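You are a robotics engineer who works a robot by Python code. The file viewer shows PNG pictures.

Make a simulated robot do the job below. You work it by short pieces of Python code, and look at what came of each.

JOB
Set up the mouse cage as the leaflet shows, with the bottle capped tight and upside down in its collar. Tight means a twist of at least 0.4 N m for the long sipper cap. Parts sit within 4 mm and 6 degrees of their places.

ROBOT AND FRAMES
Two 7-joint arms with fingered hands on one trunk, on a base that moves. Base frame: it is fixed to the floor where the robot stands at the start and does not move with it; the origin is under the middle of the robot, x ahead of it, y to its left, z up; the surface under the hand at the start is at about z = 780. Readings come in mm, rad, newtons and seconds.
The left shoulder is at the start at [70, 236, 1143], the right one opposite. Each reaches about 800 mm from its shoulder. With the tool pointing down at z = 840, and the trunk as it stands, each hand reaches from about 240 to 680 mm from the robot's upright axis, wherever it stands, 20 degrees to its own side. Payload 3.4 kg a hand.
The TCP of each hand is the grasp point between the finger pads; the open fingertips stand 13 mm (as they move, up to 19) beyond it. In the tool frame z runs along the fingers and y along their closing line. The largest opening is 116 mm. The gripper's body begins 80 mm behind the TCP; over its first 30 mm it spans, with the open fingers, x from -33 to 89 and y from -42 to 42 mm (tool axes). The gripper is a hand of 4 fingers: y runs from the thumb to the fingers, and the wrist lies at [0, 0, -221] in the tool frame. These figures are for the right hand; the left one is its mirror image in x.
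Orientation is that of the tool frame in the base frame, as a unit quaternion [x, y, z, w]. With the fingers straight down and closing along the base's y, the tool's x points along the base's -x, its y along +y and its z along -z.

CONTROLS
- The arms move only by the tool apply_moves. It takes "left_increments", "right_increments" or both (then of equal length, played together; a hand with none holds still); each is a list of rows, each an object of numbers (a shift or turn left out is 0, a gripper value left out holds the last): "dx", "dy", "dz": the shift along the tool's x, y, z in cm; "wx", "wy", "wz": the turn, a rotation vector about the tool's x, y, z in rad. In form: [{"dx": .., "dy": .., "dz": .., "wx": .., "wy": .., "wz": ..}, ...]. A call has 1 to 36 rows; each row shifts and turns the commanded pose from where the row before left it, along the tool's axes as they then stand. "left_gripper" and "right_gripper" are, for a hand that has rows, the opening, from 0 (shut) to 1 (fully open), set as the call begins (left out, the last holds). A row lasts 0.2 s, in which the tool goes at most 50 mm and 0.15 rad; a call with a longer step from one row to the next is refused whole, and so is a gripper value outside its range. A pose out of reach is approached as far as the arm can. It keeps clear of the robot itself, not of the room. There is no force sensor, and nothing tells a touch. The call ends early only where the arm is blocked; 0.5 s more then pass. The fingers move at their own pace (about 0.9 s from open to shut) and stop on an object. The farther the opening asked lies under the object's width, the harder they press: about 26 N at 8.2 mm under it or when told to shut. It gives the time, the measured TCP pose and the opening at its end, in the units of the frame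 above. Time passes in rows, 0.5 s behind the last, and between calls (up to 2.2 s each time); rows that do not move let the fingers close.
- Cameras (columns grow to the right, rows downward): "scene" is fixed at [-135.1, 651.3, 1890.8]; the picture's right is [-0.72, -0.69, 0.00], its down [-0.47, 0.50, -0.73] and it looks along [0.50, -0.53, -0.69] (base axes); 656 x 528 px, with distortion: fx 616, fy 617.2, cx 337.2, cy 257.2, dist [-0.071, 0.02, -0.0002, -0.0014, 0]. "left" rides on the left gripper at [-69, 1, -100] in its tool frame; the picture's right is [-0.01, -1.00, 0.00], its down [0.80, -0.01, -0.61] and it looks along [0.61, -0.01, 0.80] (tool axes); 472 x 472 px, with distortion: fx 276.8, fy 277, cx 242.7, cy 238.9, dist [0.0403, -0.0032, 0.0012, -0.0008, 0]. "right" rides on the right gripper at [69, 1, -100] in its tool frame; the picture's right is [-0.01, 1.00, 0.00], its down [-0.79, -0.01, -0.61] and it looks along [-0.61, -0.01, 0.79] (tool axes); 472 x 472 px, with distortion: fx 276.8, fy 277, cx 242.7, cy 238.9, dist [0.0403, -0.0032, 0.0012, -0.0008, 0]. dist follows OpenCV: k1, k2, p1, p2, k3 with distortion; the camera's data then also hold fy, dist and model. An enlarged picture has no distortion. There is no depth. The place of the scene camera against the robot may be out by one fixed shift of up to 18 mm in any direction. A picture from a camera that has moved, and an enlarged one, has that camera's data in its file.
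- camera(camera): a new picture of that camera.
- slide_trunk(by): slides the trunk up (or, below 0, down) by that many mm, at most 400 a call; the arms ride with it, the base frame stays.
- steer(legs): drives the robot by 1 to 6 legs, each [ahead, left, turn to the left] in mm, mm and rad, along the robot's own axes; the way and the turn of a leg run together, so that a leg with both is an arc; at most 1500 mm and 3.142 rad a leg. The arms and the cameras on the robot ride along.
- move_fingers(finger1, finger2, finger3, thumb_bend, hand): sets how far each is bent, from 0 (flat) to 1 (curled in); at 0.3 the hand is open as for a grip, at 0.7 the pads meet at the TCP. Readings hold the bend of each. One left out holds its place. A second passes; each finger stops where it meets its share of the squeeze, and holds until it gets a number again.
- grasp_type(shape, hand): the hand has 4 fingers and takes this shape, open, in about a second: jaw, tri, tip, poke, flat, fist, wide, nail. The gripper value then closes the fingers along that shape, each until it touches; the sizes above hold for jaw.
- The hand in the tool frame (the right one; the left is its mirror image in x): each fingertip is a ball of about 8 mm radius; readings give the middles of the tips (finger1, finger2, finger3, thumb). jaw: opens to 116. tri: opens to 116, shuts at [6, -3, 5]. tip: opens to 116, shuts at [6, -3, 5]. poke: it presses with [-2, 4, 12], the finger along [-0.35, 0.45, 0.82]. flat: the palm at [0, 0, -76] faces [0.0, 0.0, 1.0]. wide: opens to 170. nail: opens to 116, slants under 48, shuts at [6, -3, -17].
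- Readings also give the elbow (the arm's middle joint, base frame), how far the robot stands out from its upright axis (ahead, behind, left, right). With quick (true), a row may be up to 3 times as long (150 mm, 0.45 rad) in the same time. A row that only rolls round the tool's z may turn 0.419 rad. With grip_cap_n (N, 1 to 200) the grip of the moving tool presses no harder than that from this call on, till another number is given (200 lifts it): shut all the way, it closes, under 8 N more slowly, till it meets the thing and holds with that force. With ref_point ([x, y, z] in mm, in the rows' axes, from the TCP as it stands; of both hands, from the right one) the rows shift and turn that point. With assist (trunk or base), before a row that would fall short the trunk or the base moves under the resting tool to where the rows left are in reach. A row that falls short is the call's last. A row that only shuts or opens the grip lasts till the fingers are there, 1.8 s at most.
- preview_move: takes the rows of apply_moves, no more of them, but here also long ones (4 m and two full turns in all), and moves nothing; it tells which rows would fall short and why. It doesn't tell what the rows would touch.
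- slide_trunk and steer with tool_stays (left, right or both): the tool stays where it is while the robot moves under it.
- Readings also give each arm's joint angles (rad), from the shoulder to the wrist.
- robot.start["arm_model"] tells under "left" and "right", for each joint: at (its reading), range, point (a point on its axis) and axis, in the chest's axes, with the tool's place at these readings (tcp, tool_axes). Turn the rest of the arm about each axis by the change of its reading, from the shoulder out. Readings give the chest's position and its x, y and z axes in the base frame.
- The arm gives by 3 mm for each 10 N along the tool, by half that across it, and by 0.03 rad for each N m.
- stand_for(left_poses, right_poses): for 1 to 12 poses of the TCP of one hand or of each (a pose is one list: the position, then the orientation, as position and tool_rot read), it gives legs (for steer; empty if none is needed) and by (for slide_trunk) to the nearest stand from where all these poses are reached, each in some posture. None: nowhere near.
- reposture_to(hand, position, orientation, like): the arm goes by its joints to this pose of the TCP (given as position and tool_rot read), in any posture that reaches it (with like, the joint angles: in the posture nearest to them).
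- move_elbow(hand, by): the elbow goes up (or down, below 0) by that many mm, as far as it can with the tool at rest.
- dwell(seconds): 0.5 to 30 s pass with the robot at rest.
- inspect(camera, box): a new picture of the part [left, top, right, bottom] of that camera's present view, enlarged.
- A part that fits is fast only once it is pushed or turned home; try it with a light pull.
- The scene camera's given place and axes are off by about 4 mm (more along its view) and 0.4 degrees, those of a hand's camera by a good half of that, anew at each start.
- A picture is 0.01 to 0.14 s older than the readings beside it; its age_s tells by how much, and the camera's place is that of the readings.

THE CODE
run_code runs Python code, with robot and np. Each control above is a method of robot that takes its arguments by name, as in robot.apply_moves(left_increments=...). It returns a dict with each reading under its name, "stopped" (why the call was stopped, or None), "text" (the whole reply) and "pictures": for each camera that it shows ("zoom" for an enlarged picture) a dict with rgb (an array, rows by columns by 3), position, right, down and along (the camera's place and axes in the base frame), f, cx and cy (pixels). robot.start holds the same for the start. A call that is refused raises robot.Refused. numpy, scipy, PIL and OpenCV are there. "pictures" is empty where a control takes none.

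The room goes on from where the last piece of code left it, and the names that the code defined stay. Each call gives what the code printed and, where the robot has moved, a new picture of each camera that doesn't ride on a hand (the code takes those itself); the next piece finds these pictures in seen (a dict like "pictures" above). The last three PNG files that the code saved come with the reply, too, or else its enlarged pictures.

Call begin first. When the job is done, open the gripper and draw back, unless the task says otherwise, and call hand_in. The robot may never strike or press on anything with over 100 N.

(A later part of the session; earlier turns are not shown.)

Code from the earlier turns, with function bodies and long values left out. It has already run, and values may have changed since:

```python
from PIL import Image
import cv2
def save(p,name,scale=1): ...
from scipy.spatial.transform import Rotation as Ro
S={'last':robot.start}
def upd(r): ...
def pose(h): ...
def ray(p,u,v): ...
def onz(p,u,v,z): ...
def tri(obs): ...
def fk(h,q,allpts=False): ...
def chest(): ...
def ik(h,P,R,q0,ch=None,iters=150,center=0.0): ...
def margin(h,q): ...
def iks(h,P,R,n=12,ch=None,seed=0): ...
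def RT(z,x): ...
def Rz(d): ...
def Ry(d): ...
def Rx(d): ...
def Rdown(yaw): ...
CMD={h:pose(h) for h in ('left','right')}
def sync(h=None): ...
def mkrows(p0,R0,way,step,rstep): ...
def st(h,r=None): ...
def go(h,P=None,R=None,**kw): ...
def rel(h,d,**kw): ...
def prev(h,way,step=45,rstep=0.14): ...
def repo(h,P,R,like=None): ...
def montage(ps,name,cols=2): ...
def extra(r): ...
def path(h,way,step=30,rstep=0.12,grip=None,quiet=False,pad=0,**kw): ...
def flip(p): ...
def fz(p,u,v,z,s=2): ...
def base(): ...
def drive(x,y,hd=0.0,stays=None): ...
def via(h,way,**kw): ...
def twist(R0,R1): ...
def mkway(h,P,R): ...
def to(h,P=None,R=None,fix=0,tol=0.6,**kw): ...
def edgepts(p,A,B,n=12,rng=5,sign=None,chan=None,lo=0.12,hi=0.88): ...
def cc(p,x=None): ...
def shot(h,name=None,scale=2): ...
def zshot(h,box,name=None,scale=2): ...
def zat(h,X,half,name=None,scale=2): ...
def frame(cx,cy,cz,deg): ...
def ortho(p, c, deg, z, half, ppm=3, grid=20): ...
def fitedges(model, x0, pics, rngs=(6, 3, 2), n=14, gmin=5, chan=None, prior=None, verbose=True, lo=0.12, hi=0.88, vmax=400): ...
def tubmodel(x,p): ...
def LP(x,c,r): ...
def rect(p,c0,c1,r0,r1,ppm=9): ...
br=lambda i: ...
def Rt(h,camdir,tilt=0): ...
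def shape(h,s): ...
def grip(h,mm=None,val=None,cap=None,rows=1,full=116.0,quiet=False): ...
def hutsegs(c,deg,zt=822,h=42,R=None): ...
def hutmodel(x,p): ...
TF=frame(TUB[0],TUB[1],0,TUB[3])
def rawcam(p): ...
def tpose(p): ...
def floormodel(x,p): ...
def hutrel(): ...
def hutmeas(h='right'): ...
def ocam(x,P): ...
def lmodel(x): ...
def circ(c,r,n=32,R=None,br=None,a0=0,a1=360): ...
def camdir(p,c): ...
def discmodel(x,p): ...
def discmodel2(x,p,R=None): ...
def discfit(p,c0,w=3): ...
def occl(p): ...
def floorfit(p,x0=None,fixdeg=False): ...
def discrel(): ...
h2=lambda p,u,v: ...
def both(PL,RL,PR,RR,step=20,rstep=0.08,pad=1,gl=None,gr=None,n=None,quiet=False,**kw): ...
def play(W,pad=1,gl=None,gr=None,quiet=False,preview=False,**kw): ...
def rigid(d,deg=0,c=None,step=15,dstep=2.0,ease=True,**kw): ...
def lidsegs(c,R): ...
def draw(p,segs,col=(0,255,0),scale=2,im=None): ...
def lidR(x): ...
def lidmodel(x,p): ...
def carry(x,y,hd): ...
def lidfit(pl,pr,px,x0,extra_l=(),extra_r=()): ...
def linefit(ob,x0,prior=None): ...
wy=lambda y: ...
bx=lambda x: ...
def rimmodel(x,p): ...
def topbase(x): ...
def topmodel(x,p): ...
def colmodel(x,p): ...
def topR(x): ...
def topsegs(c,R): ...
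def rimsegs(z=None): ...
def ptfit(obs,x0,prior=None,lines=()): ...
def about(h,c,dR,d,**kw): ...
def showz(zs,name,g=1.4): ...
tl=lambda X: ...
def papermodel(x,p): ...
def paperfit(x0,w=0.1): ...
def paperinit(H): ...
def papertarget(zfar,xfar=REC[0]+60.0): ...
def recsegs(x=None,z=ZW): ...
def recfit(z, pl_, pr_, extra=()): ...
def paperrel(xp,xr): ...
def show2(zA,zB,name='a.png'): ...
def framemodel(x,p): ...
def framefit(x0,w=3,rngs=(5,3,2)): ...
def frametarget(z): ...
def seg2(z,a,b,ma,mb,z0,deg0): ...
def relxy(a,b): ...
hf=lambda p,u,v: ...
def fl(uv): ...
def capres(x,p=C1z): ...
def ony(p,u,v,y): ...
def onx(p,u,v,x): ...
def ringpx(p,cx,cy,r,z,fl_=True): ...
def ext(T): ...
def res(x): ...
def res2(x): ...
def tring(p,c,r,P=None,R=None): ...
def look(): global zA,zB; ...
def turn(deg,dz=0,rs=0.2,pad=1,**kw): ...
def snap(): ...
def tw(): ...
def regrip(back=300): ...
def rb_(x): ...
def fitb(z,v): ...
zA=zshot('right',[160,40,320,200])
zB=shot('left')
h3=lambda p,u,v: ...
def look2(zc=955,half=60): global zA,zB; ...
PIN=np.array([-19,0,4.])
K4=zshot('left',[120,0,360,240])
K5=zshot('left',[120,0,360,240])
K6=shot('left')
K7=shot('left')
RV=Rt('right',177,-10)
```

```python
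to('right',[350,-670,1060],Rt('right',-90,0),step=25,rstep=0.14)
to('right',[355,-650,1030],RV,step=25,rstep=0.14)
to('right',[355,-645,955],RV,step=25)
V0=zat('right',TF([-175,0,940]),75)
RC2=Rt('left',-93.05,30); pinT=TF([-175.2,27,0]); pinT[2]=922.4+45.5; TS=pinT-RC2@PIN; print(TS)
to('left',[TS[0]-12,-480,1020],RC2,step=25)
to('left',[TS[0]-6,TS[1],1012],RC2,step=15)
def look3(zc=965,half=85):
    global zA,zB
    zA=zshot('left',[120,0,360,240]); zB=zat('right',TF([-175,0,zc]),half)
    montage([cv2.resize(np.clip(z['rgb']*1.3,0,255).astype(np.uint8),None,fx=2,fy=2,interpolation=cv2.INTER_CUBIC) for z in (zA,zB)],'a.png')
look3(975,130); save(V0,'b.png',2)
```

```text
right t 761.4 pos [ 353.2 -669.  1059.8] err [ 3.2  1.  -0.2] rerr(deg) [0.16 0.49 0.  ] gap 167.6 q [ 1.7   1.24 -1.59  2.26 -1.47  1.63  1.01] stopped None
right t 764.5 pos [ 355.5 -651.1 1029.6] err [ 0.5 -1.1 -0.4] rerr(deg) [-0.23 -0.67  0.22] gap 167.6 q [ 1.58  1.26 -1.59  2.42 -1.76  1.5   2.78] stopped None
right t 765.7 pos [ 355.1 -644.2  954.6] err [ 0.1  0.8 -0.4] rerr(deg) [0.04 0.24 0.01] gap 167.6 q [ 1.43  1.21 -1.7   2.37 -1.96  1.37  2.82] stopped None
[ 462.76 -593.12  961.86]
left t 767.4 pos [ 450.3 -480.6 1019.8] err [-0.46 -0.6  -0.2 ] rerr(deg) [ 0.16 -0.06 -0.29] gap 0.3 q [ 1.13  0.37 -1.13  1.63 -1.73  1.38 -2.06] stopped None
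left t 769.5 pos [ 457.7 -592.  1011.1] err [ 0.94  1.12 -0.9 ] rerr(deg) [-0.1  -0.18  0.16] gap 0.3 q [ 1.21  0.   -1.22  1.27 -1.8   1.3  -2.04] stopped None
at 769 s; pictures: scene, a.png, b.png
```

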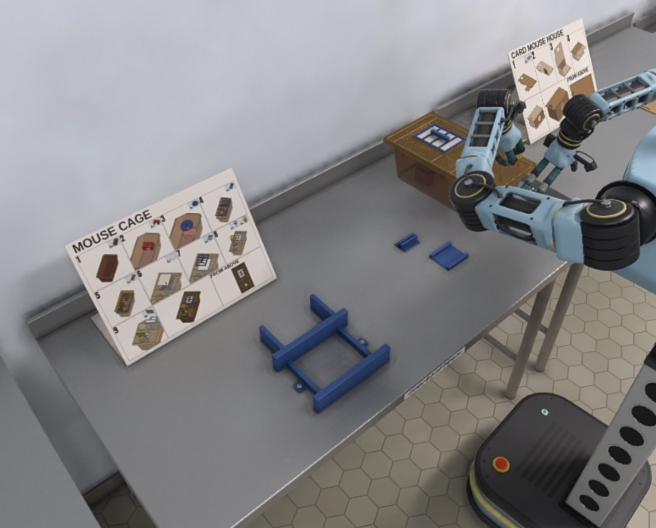

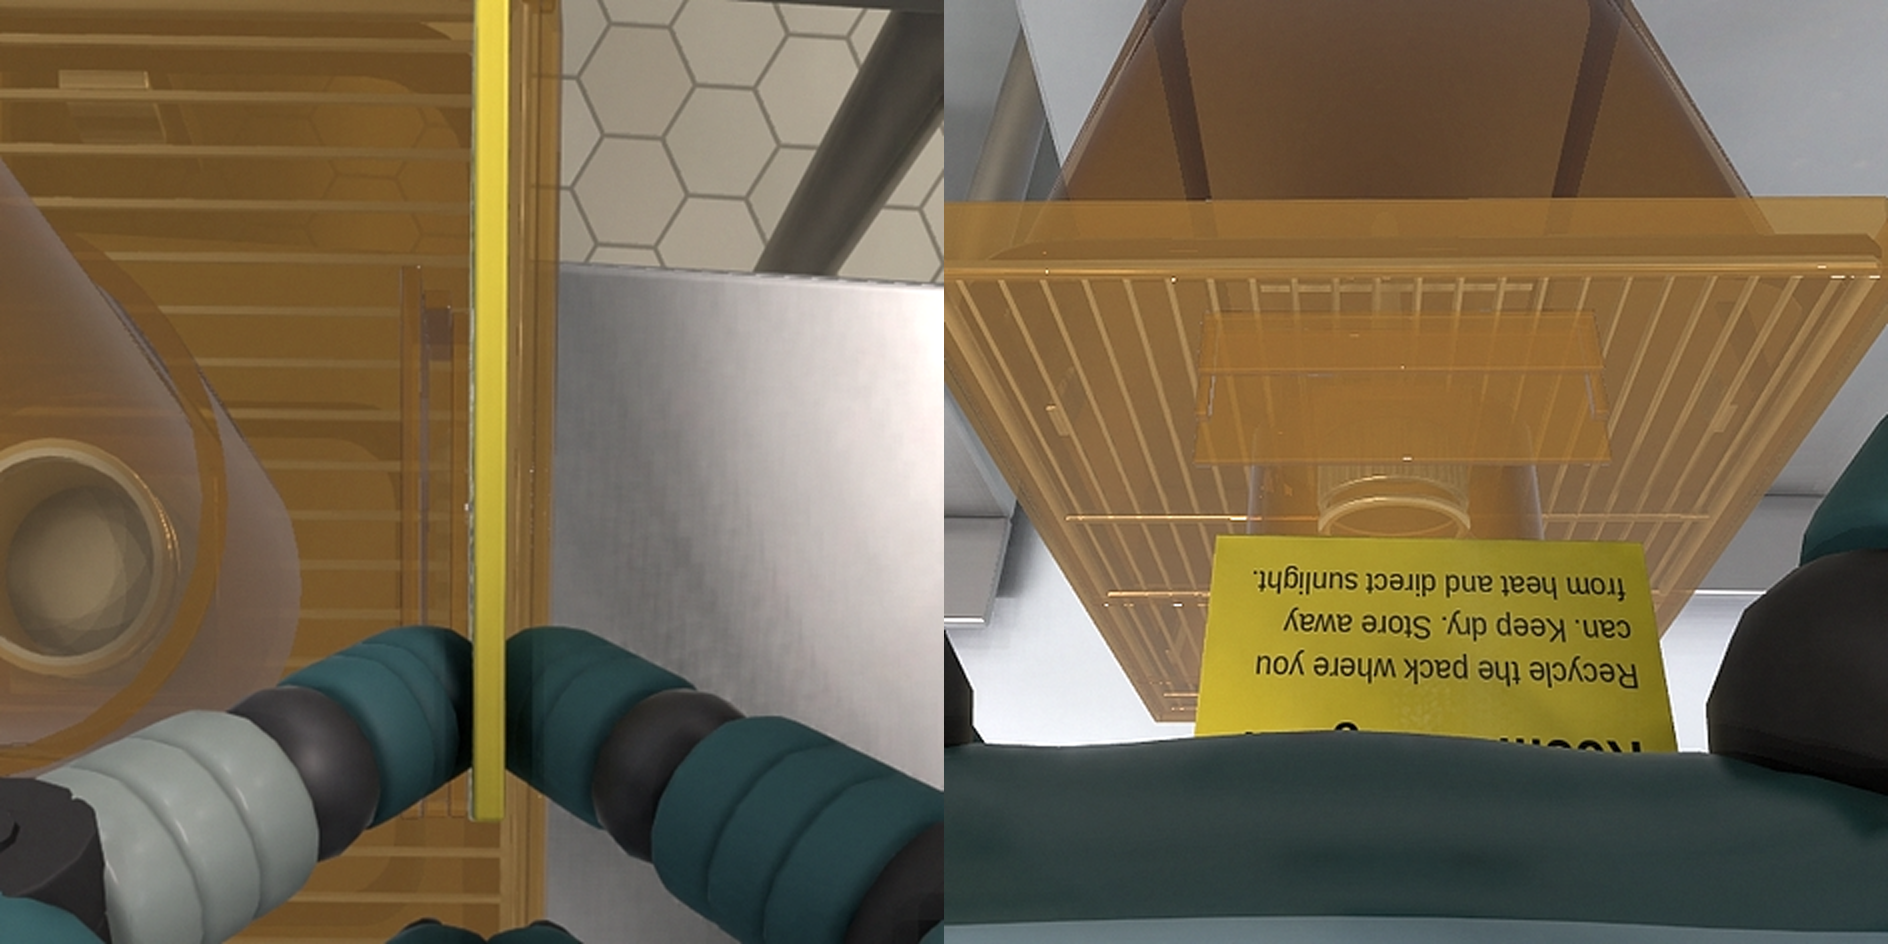

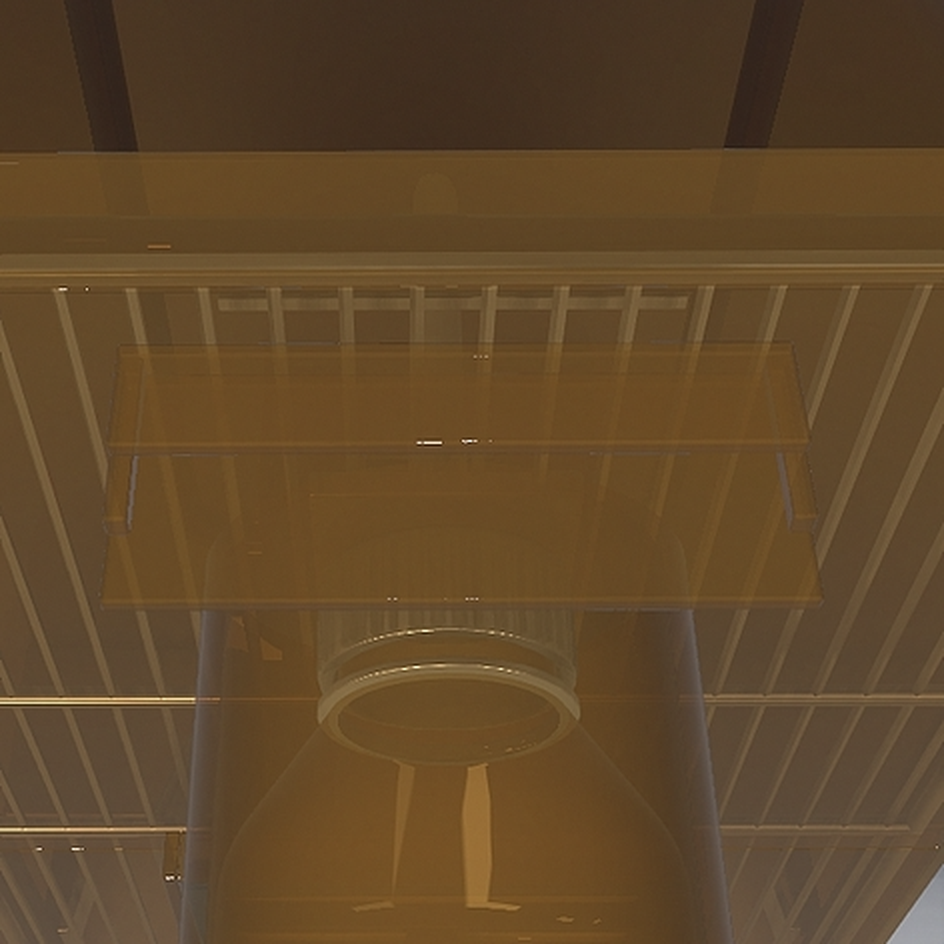

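```python
P,R=pose('left'); ztop=P[2]+(838.7-823.0)
print('L: wall top far/near inner',tl(onz(*h2(zA,420,268),952.4)),tl(onz(*h2(zA,419,815),952.4)),'outer',tl(onz(*h2(zA,402,268),952.4)))
print('L: front wall inner',tl(onz(*h2(zA,451,310),936.4)),tl(onz(*h2(zA,451,815),936.4)))
print('L: card top',tl(onz(*h2(zA,491,5),ztop)),tl(onz(*h2(zA,487,820),ztop)),'cam',tl(zA['position']))
print('L: card bottom back edge',tl(onz(*h2(zA,470,200),ztop-55)),tl(onz(*h2(zA,468,810),ztop-55)))
def ontx(p,u,v,x):
    o,d=ray(p,u,v); o_=tl(o); d_=tl(o+d)-o_; return o_+d_*(x-o_[0])/d_[0]
wA=tl(onz(*h2(V0,101,606),952.4)); wB=tl(onz(*h2(V0,823,604),952.4)); print('R: wall',wA,wB)
print('R: inner ends',tl(onz(*h2(V0,128,528),944.4)),tl(onz(*h2(V0,792,528),944.4)))
for x in (-181,-183):
    print('R: card',ontx(*h2(zB,273,536),x),ontx(*h2(zB,698,545),x),ontx(*h2(zB,252,737),x),ontx(*h2(zB,733,753),x))
print('R: wall in zB',tl(onz(*h2(zB,250,464),952.4)),tl(onz(*h2(zB,667,464),952.4)))
```

```text
L: wall top far/near inner [-170.67  -42.04  952.4 ] [-170.98   40.75  952.4 ] outer [-167.94  -42.    952.4 ]
L: front wall inner [-175.02  -42.66  936.4 ] [-175.78   41.01  936.4 ]
L: card top [-180.67  -30.41 1026.8 ] [-181.26   39.58 1026.8 ] cam [-180.24   37.02 1130.81]
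L: card bottom back edge [-178.4   -42.12  971.8 ] [-179.04   39.53  971.8 ]
R: wall [-167.57  -43.92  952.4 ] [-167.85   40.67  952.4 ]
R: inner ends [-171.13  -41.14  944.4 ] [-170.85   37.83  944.4 ]
R: card [-181.    -35.59  970.8 ] [-181.     40.17  972.6 ] [-181.    -36.17 1002.04] [-181.     39.35 1004.32]
R: card [-183.    -35.32  971.53] [-183.     39.63  973.31] [-183.    -35.9  1002.44] [-183.     38.81 1004.69]
R: wall in zB [-169.5  -43.   952.4] [-168.8    40.46  952.4 ]
at 769 s; pictures: none, as the robot has not moved
```

```python
sync('left'); Rtub=Rz(-3.05)
cb=TF([-180.1,2.2,972])
about('left',cb,Ro.from_rotvec(Rtub[:,0]*np.radians(-1.3)).as_matrix(),Rtub@np.array([6.6,-3.8,-16.5]),step=5,pad=1)
look3(955,85)
```

```text
left t 770.7 pos [ 464.2 -595.7  994.5] err [ 0.06 -0.43  0.91] rerr(deg) [0.07 0.22 0.01] gap 0.3 q [ 1.18 -0.01 -1.22  1.22 -1.8   1.25 -2.09] stopped None
at 771 s; pictures: scene, a.png
```

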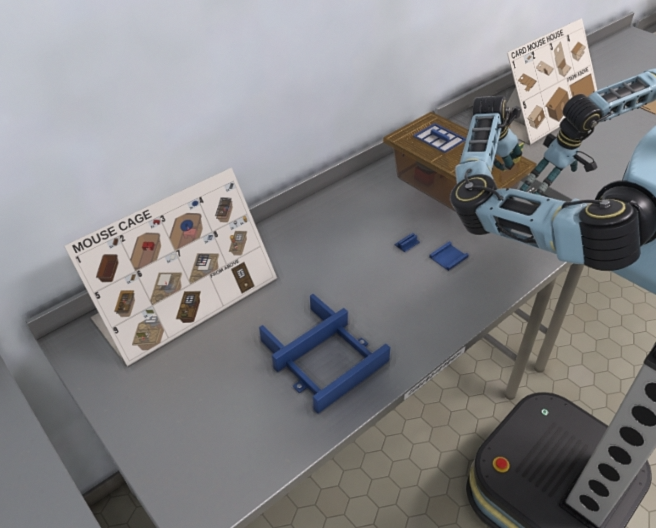

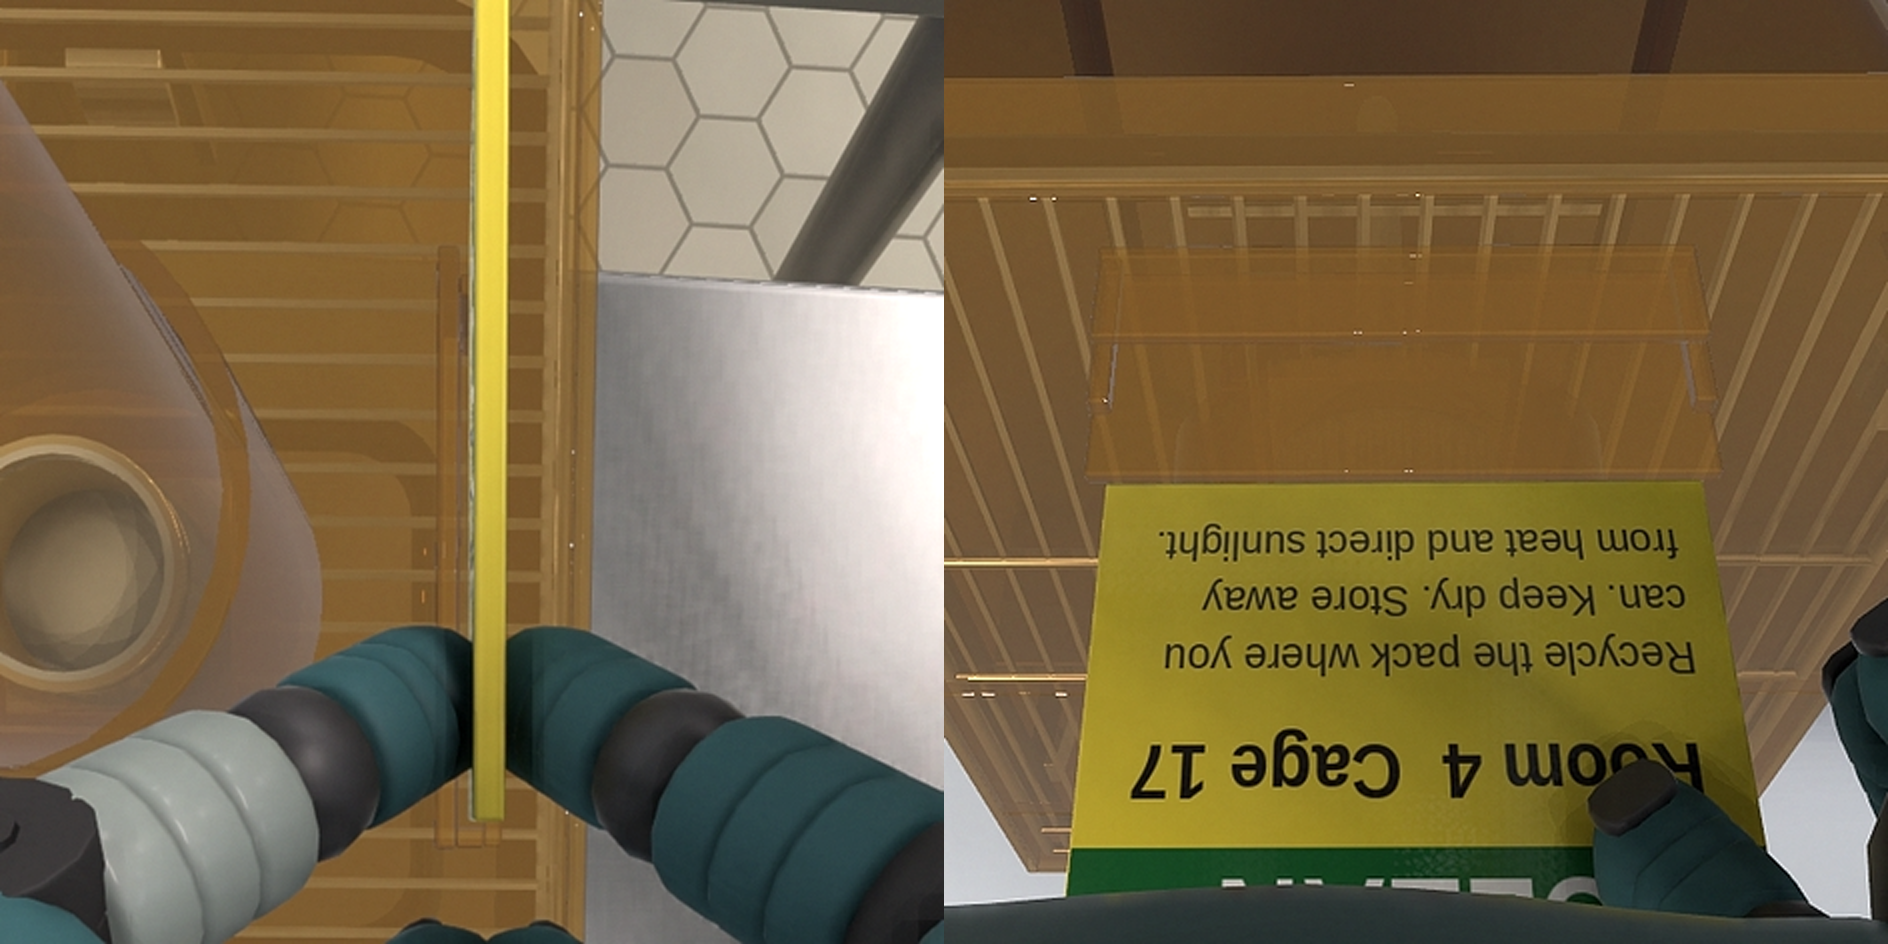

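```python
rel('left',[0,0,-5],step=2.5,pad=0)
rel('left',[0.9,0,-4],step=2,pad=1)
look3(948,70)
```

```text
left t 771.3 pos [ 463.4 -595.3  988.6] err [-0.74 -0.03  0.01] rerr(deg) [0.07 0.22 0.01] gap 0.3 q [ 1.17 -0.01 -1.23  1.21 -1.81  1.25 -2.1 ] stopped None
left t 772.3 pos [ 464.8 -596.2  984.8] err [-0.24 -0.93  0.21] rerr(deg) [0.07 0.22 0.01] gap 0.3 q [ 1.17 -0.01 -1.23  1.2  -1.81  1.24 -2.1 ] stopped None
at 772 s; pictures: scene, a.png
```

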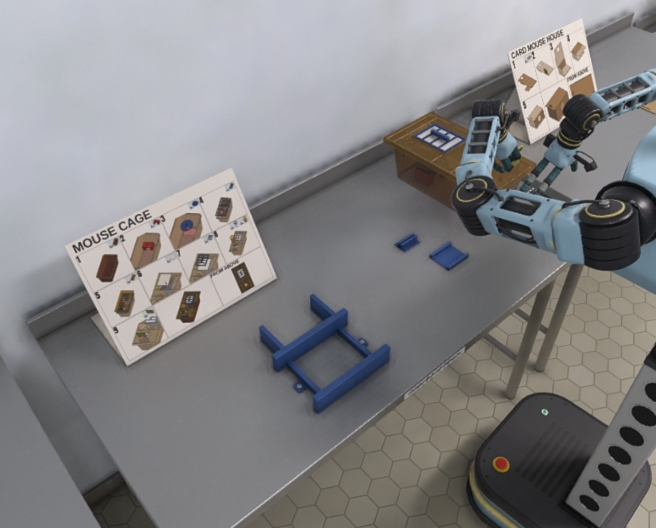

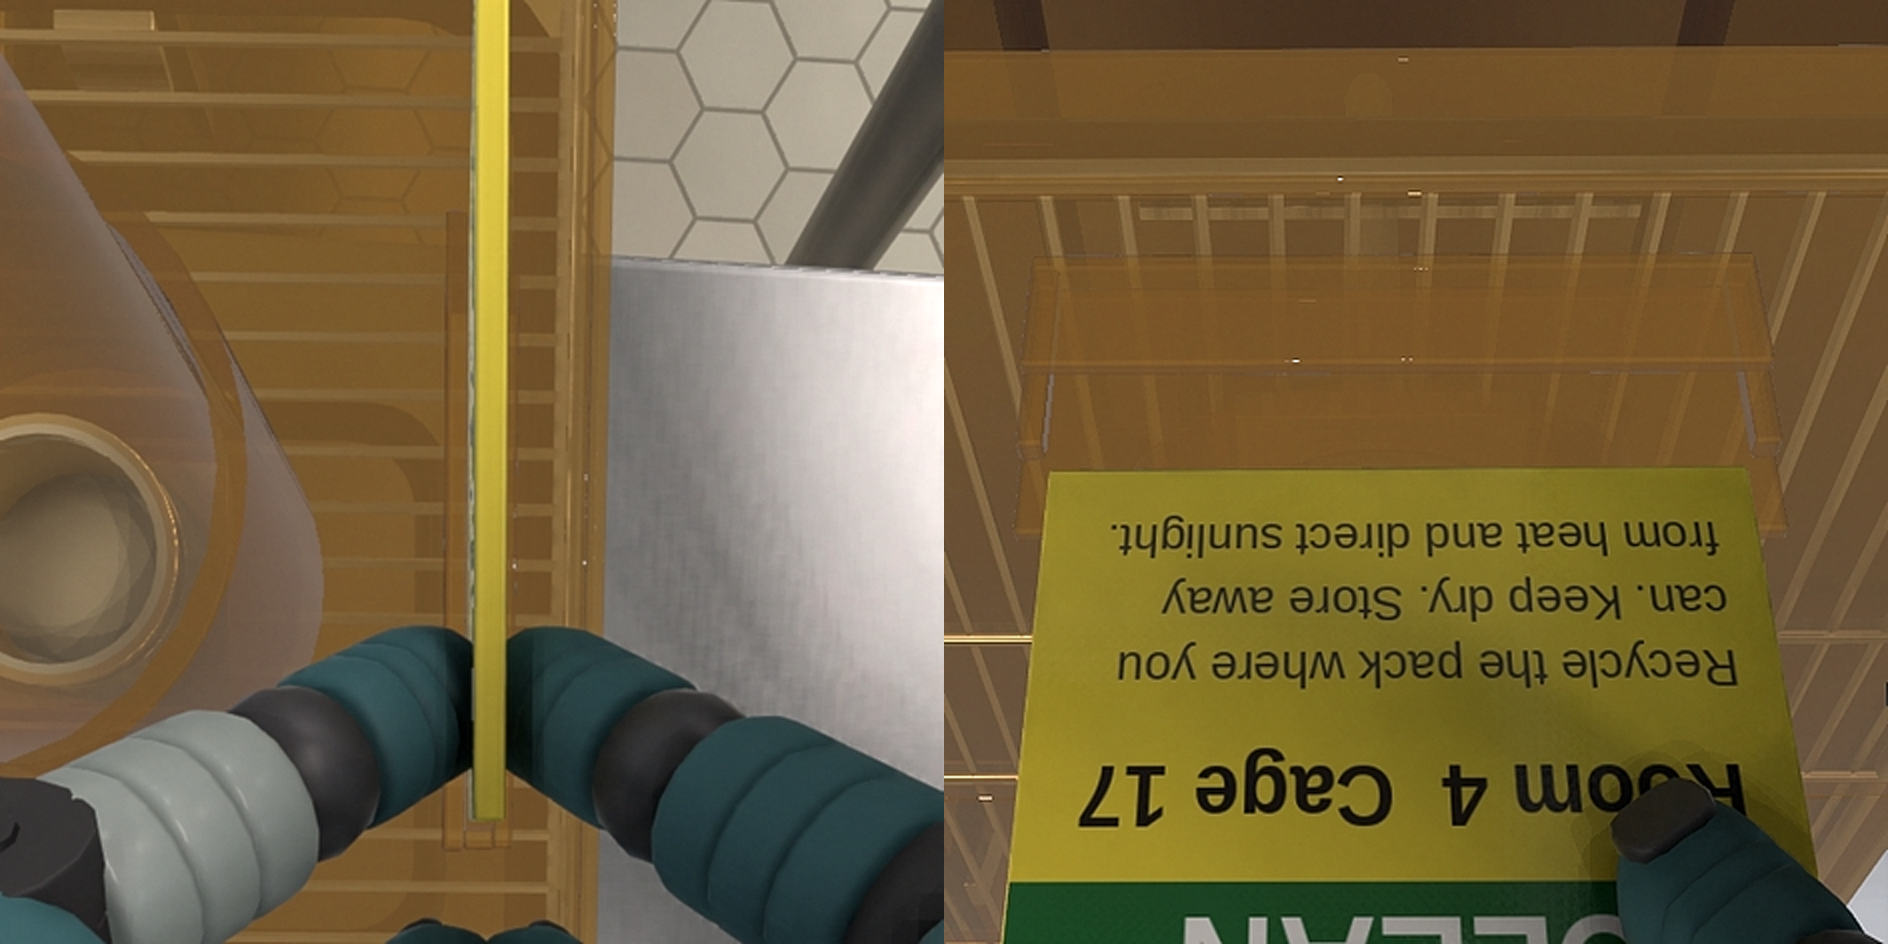

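```python
ims=[]
for k in range(4):
    rel('left',[0,0,-3.5],step=2,pad=1)
    b=zat('right',TF([-175,0,945]),70); ims.append(np.clip(b['rgb']*1.4,0,255).astype(np.uint8))
    if pose('left')[0][2]-CMD['left'][0][2]>2.0: break
look3(945,70); montage(ims,'b.png',cols=4)
```

```text
left t 773.1 pos [ 464.2 -595.8  981.7] err [-0.84 -0.53  0.61] rerr(deg) [0.07 0.22 0.01] gap 0.3 q [ 1.16 -0.01 -1.24  1.2  -1.81  1.23 -2.11] stopped None
left t 773.8 pos [ 464.1 -597.4  978.4] err [-0.94 -2.13  0.81] rerr(deg) [0.07 0.22 0.01] gap 0.3 q [ 1.16 -0.01 -1.24  1.2  -1.81  1.23 -2.11] stopped None
left t 774.6 pos [ 463.1 -596.5  976. ] err [-1.94 -1.23  1.91] rerr(deg) [0.07 0.22 0.01] gap 0.3 q [ 1.15 -0.01 -1.24  1.19 -1.81  1.22 -2.12] stopped None
left t 775.3 pos [ 464.1 -595.9  971.7] err [-0.94 -0.63  1.11] rerr(deg) [0.07 0.22 0.01] gap 0.3 q [ 1.15 -0.02 -1.25  1.19 -1.81  1.22 -2.12] stopped None
at 775 s; pictures: scene, a.png, b.png
```

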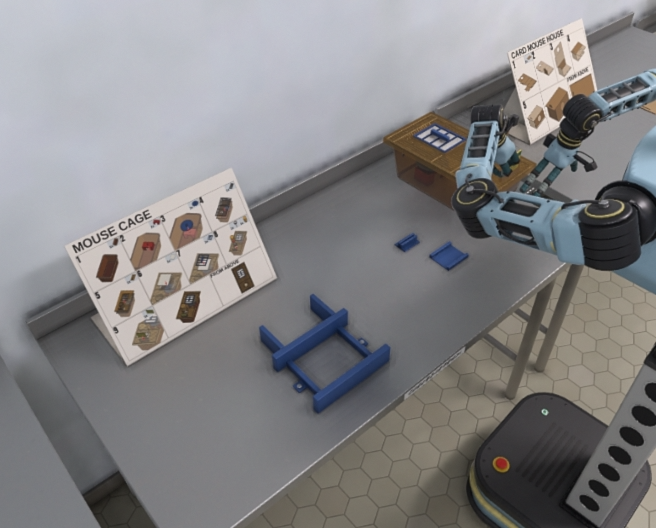

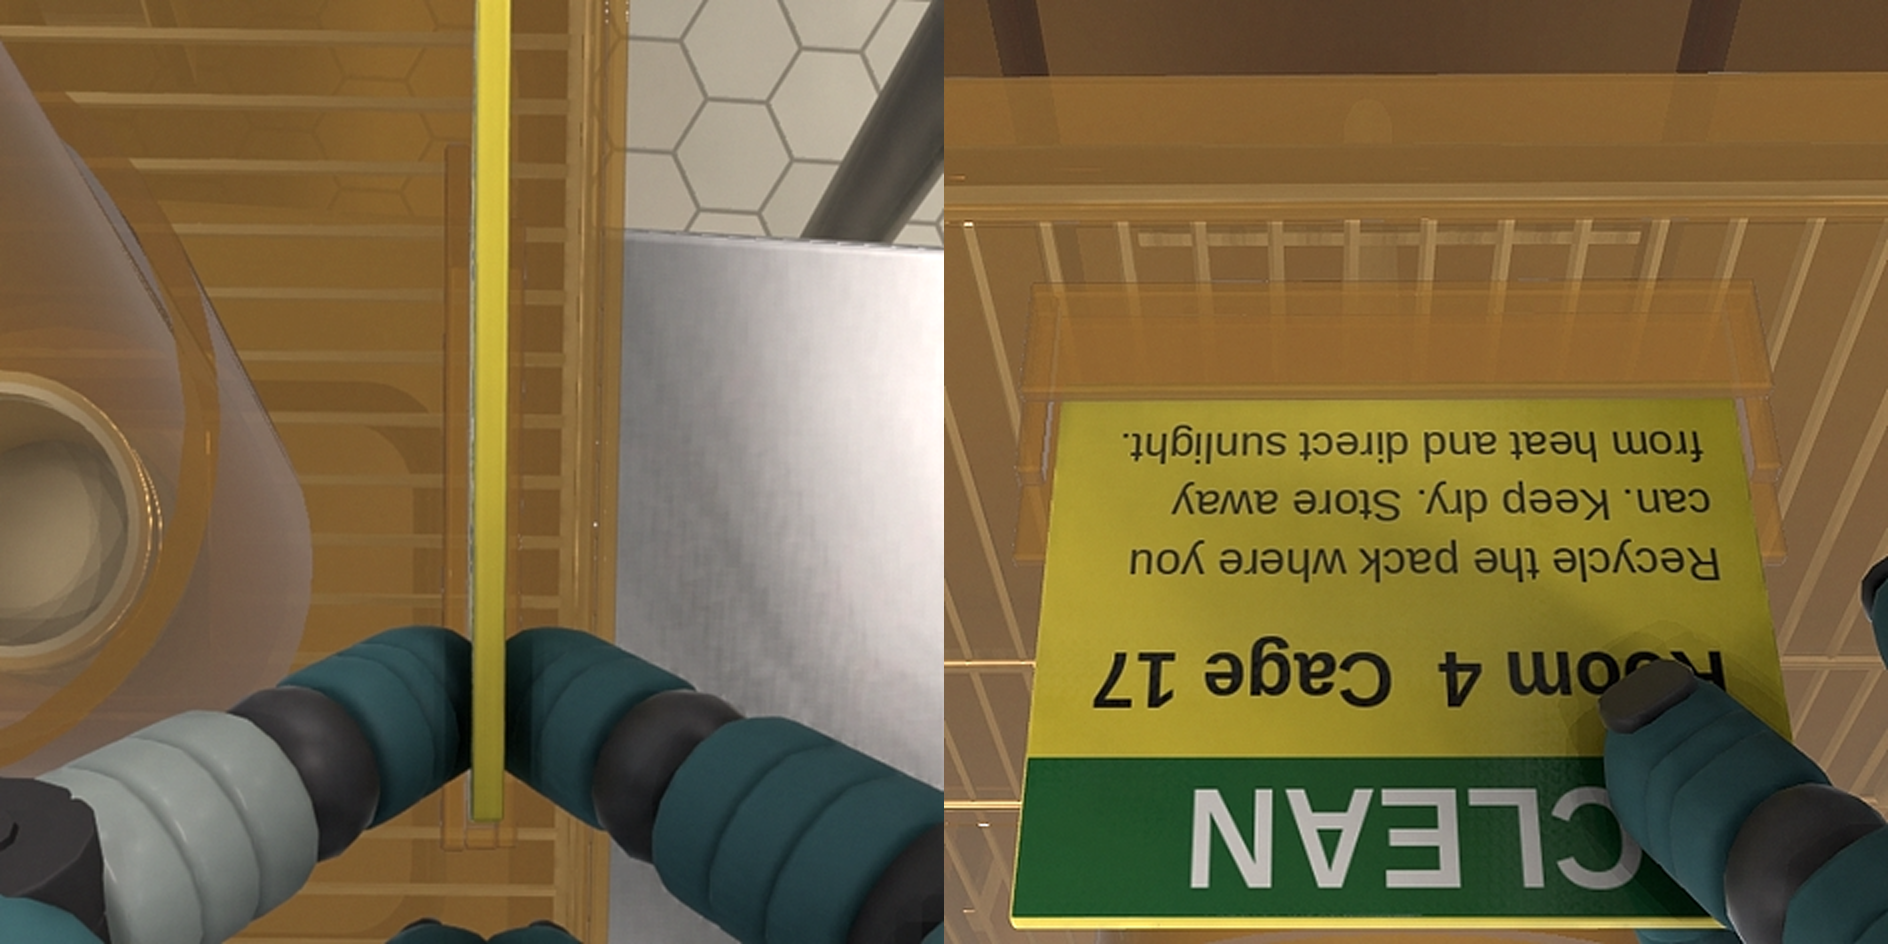

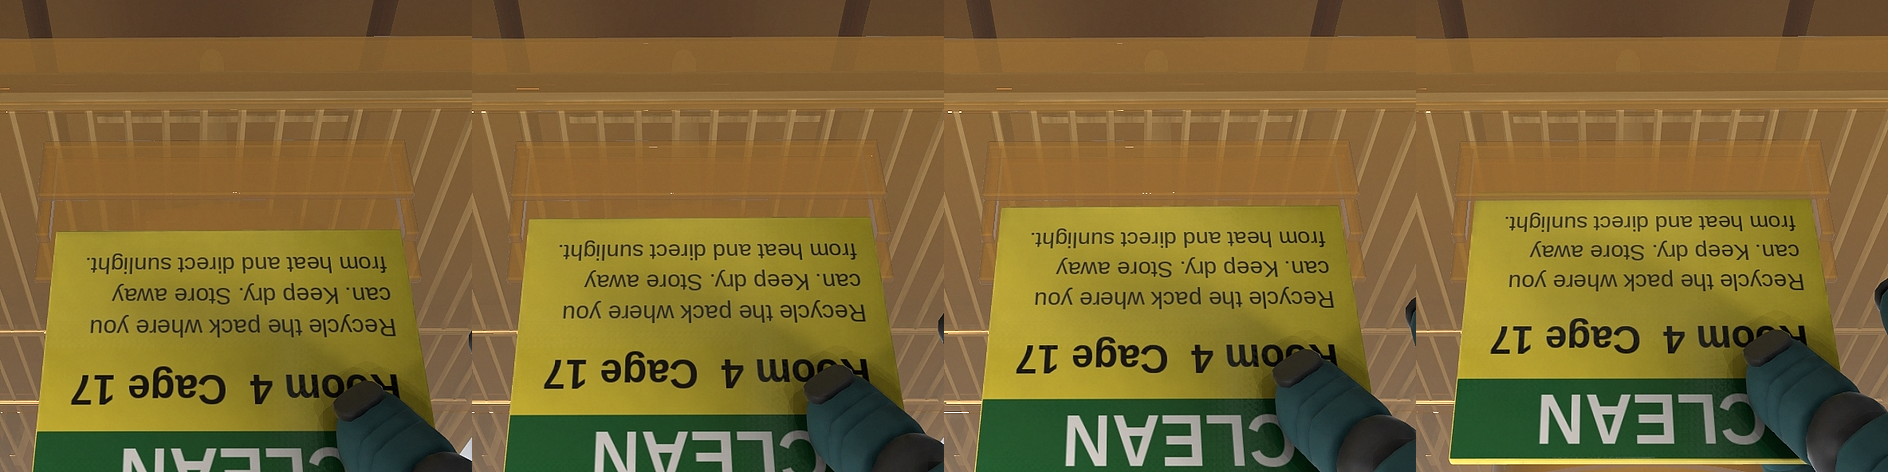

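```python
rel('left',[0,0,-6],step=2,pad=1)
ims=[]
for k in range(5):
    rel('left',[0,0,-1.8],step=2,pad=1)
    b=zat('right',TF([-175,0,945]),70); ims.append(np.clip(b['rgb']*1.4,0,255).astype(np.uint8))
    if pose('left')[0][2]-CMD['left'][0][2]>2.3: break
look3(945,70); montage(ims,'b.png',cols=4)
```

```text
left t 776.2 pos [ 464.1 -595.8  965.3] err [-0.94 -0.53  0.71] rerr(deg) [0.07 0.22 0.01] gap 0.3 q [ 1.14 -0.01 -1.25  1.18 -1.82  1.21 -2.13] stopped None
left t 776.8 pos [ 464.4 -597.1  963.5] err [-0.64 -1.83  0.71] rerr(deg) [0.07 0.22 0.01] gap 0.3 q [ 1.14 -0.02 -1.25  1.18 -1.82  1.2  -2.13] stopped None
left t 777.3 pos [ 463.9 -596.2  962.3] err [-1.14 -0.93  1.31] rerr(deg) [0.07 0.22 0.01] gap 0.3 q [ 1.13 -0.02 -1.25  1.18 -1.82  1.2  -2.13] stopped None
left t 777.7 pos [ 463.4 -596.1  960.6] err [-1.64 -0.83  1.41] rerr(deg) [-0.06  0.14  0.03] gap 0.3 q [ 1.13 -0.02 -1.26  1.18 -1.82  1.2  -2.13] stopped None
left t 778.2 pos [ 463.6 -596.1  960.3] err [-1.44 -0.83  2.91] rerr(deg) [-0.14  0.07  0.05] gap 0.3 q [ 1.13 -0.02 -1.26  1.17 -1.82  1.19 -2.13] stopped None
at 778 s; pictures: scene, a.png, b.png
```

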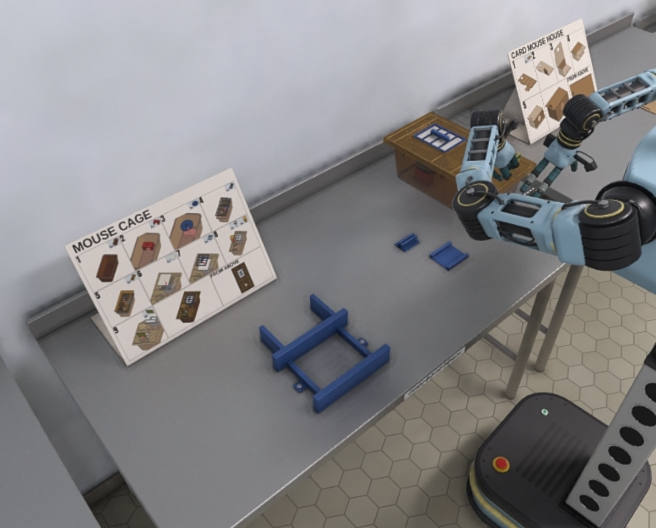

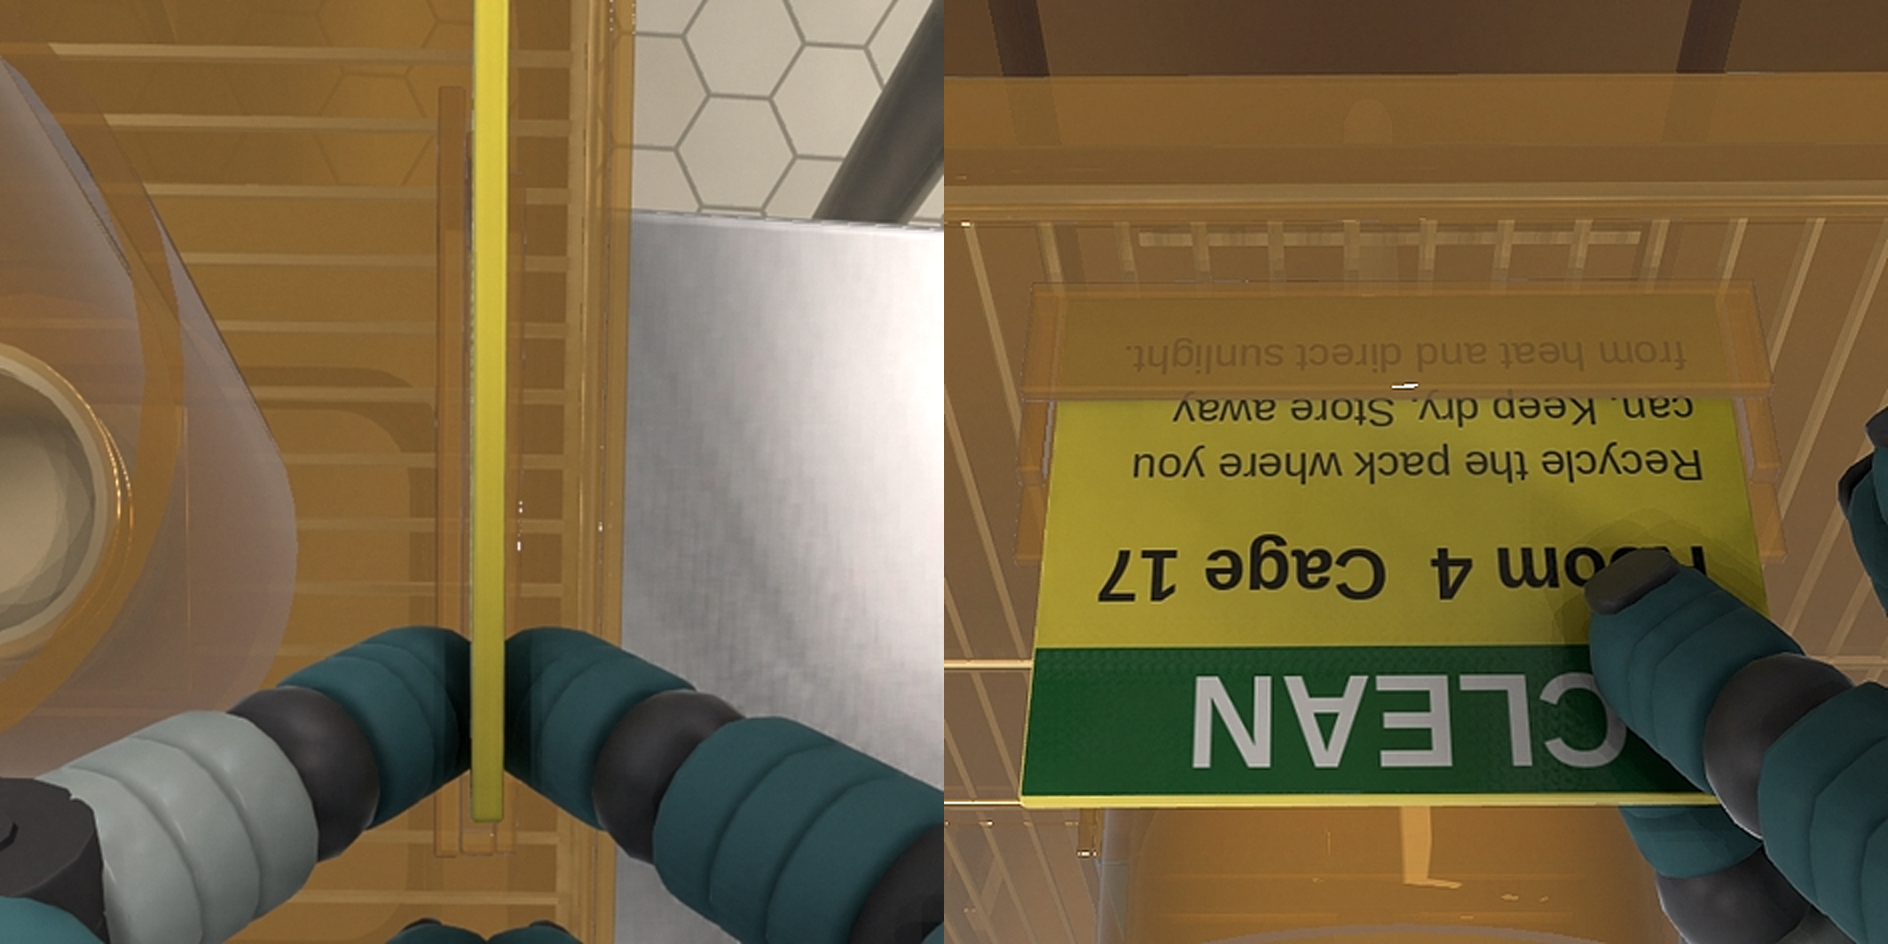

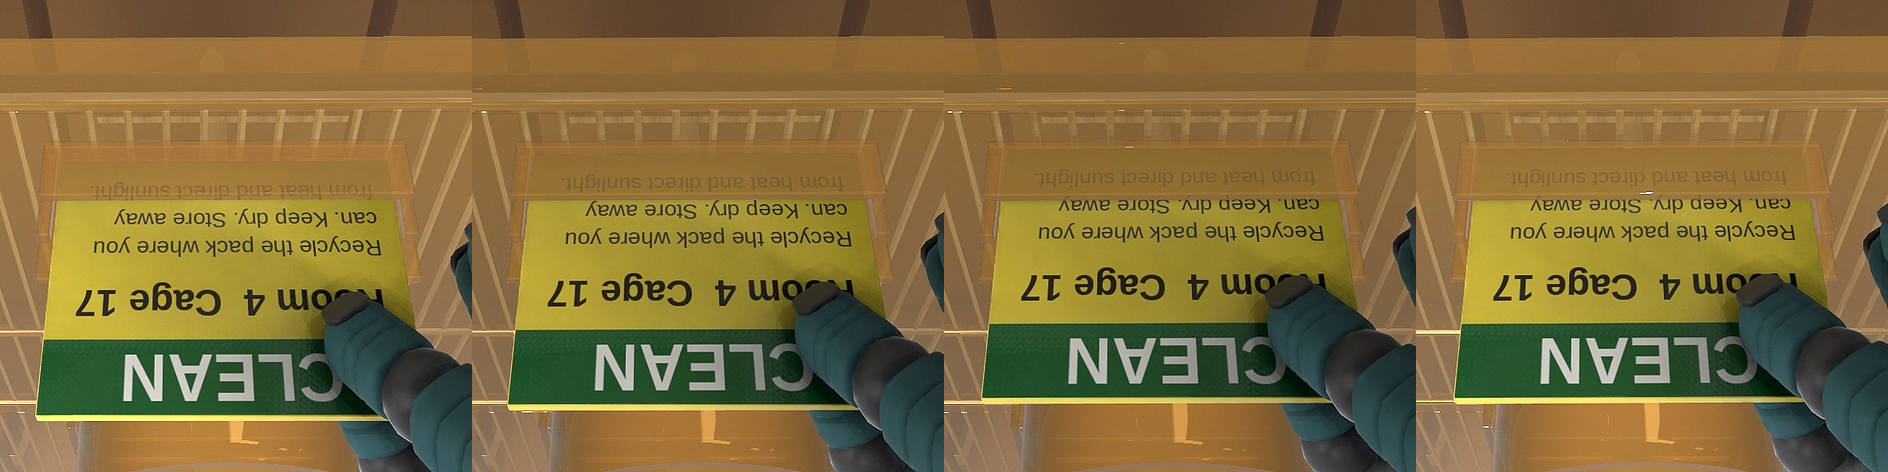

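```python
rel('left',[0,0,1.5],step=2,pad=0)
grip('left',16,rows=3)
rel('left',-CMD['left'][1][:,2]*30,step=8)
rel('left',np.array([0,70,50.]),step=20,pad=1)
zB=zat('right',TF([-175,0,945]),70); zA=shot('left')
montage([cv2.resize(np.clip(z*1.3,0,255).astype(np.uint8),None,fx=2,fy=2,interpolation=cv2.INTER_CUBIC) for z in (zA['rgb'],flip(zB))],'a.png')
```

```text
left t 778.6 pos [ 463.7 -596.3  960.3] err [-1.34 -1.03  1.41] rerr(deg) [-0.14  0.07  0.05] gap 0.3 q [ 1.13 -0.02 -1.26  1.17 -1.82  1.19 -2.13] stopped None
left gap 15.2 bend [0.65, 0.65, 0.65, 0.65] tips [[-18.9, 15.5, 4.6], [18.8, 15.9, 4.8], [19.6, -16.8, 5.0], [-17.8, -16.2, 4.9]] pos [463.1, -596.6, 961.0] {} None
left t 781.2 pos [ 465.5 -581.2  985.1] err [-0.24 -1.54  0.6 ] rerr(deg) [0.04 0.08 0.13] gap 15.2 q [ 1.15  0.04 -1.21  1.26 -1.82  1.26 -2.1 ] stopped None
left t 782.7 pos [ 463.7 -510.7 1035.2] err [-2.04 -1.04  0.7 ] rerr(deg) [-0.04  0.01  0.15] gap 15.2 q [ 1.18  0.26 -1.13  1.51 -1.73  1.38 -2.07] stopped None
at 783 s; pictures: scene, a.png
```

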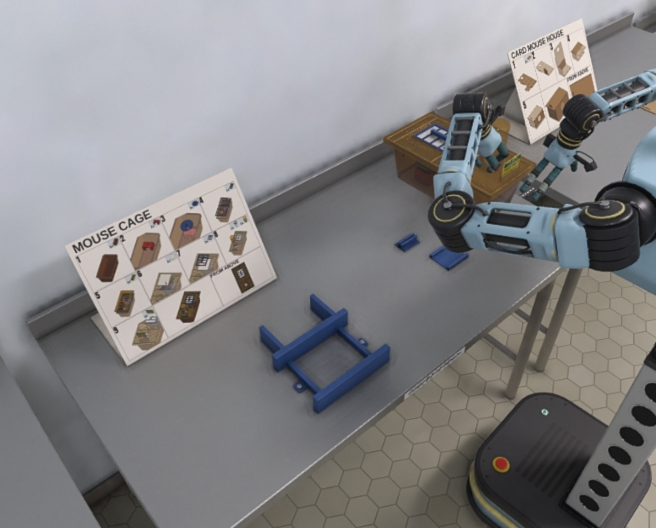

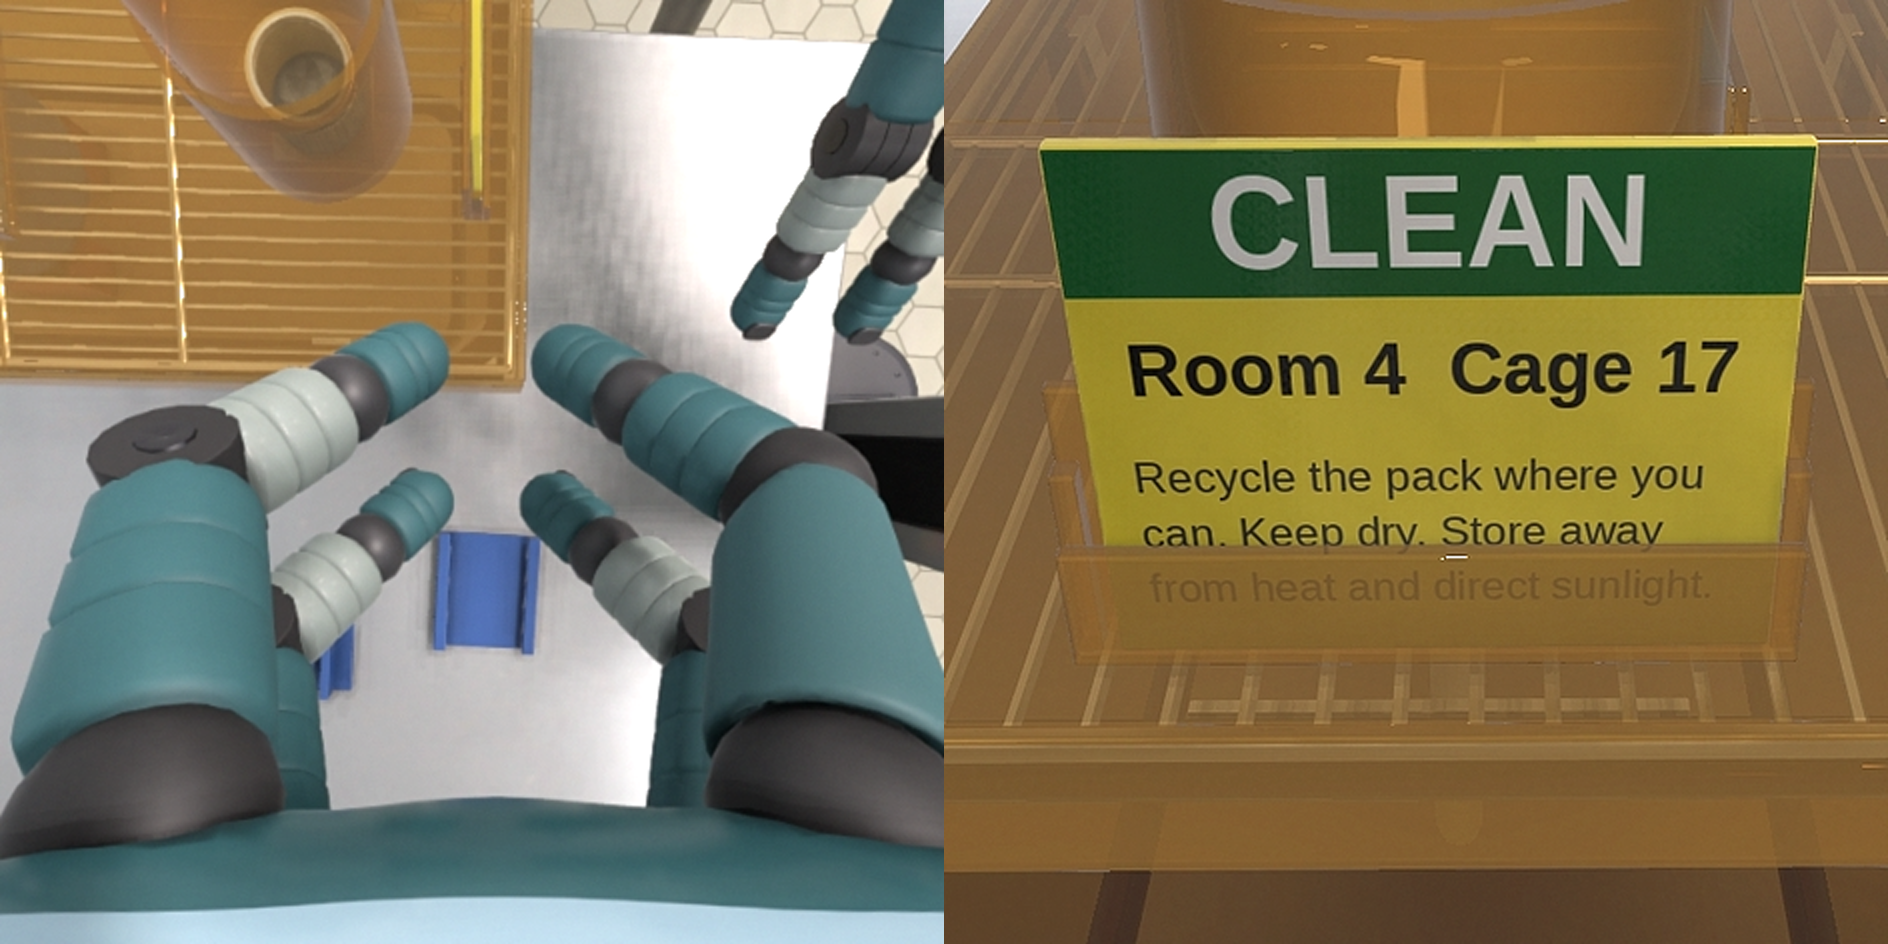

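```python
to('right',[335,-660,1010],RV,step=25)
to('right',[330,-660,1120],Rt('right',200,0),step=25)
to('left',[470,-330,1030],step=30,grip=1.0)
to('left',[470,-300,1010],Rt('left',87,-40),step=30,rstep=0.14)
shape('left','wide')
drive(70,-385,0)
to('left',[625,-380,900],Rt('left',87,-42),step=30)
F9=shot('left'); F9z=zat('left',TF([0,0,900]),170)
Image.fromarray(cv2.resize(np.clip(flip(F9z)*1.3,0,255).astype(np.uint8),None,fx=3,fy=3,interpolation=cv2.INTER_CUBIC)).save('a.png')
zH=zat('left',TF([85,0,830]),55); zT=zat('left',TF([-111,0,900]),70)
montage([cv2.resize(np.clip(flip(z)*1.8,0,255).astype(np.uint8),None,fx=2,fy=2,interpolation=cv2.INTER_CUBIC) for z in (zH,zT)],'b.png')
```

```text
right t 783.7 pos [ 332.7 -661.1 1010. ] err [-2.3 -1.1  0. ] rerr(deg) [ 0.05  0.24 -0.1 ] gap 167.6 q [ 1.53  1.36 -1.58  2.49 -1.78  1.48  2.77] stopped None
right t 785.2 pos [ 331.  -659.4 1120.2] err [1.  0.6 0.2] rerr(deg) [ 0.06 -0.34  0.28] gap 167.6 q [ 1.72  1.23 -1.37  2.3  -1.31  1.78  2.31] stopped None
left t 787.3 pos [ 470.7 -327.6 1027. ] err [ 0.7  2.4 -3. ] rerr(deg) [-0.16  0.    0.  ] gap 116.0 q [ 1.03  0.76 -0.95  1.73 -1.54  1.45 -2.36] stopped None
left t 792.7 pos [ 471.4 -302.6 1012.4] err [ 1.4 -2.6  2.4] rerr(deg) [-0.04  0.22 -0.19] gap 116.0 q [ 0.97  0.89 -0.98  1.7  -1.35  1.31  0.59] stopped None
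base [  68.8 -385.6   -0. ] stopped None {} out [592.0, 263.0, 509.0, 550.0]
left [ 555.3 -262.6 1012.7]
right [ 412.8 -621.  1120. ]
left t 797.3 pos [ 625.8 -379.8  899.7] err [ 0.8  0.2 -0.3] rerr(deg) [ 0.24  0.19 -0.11] gap 167.3 q [ 0.98  0.35 -1.11  1.05 -1.48  1.15  0.37] stopped None
at 797 s; pictures: scene, a.png, b.png
```

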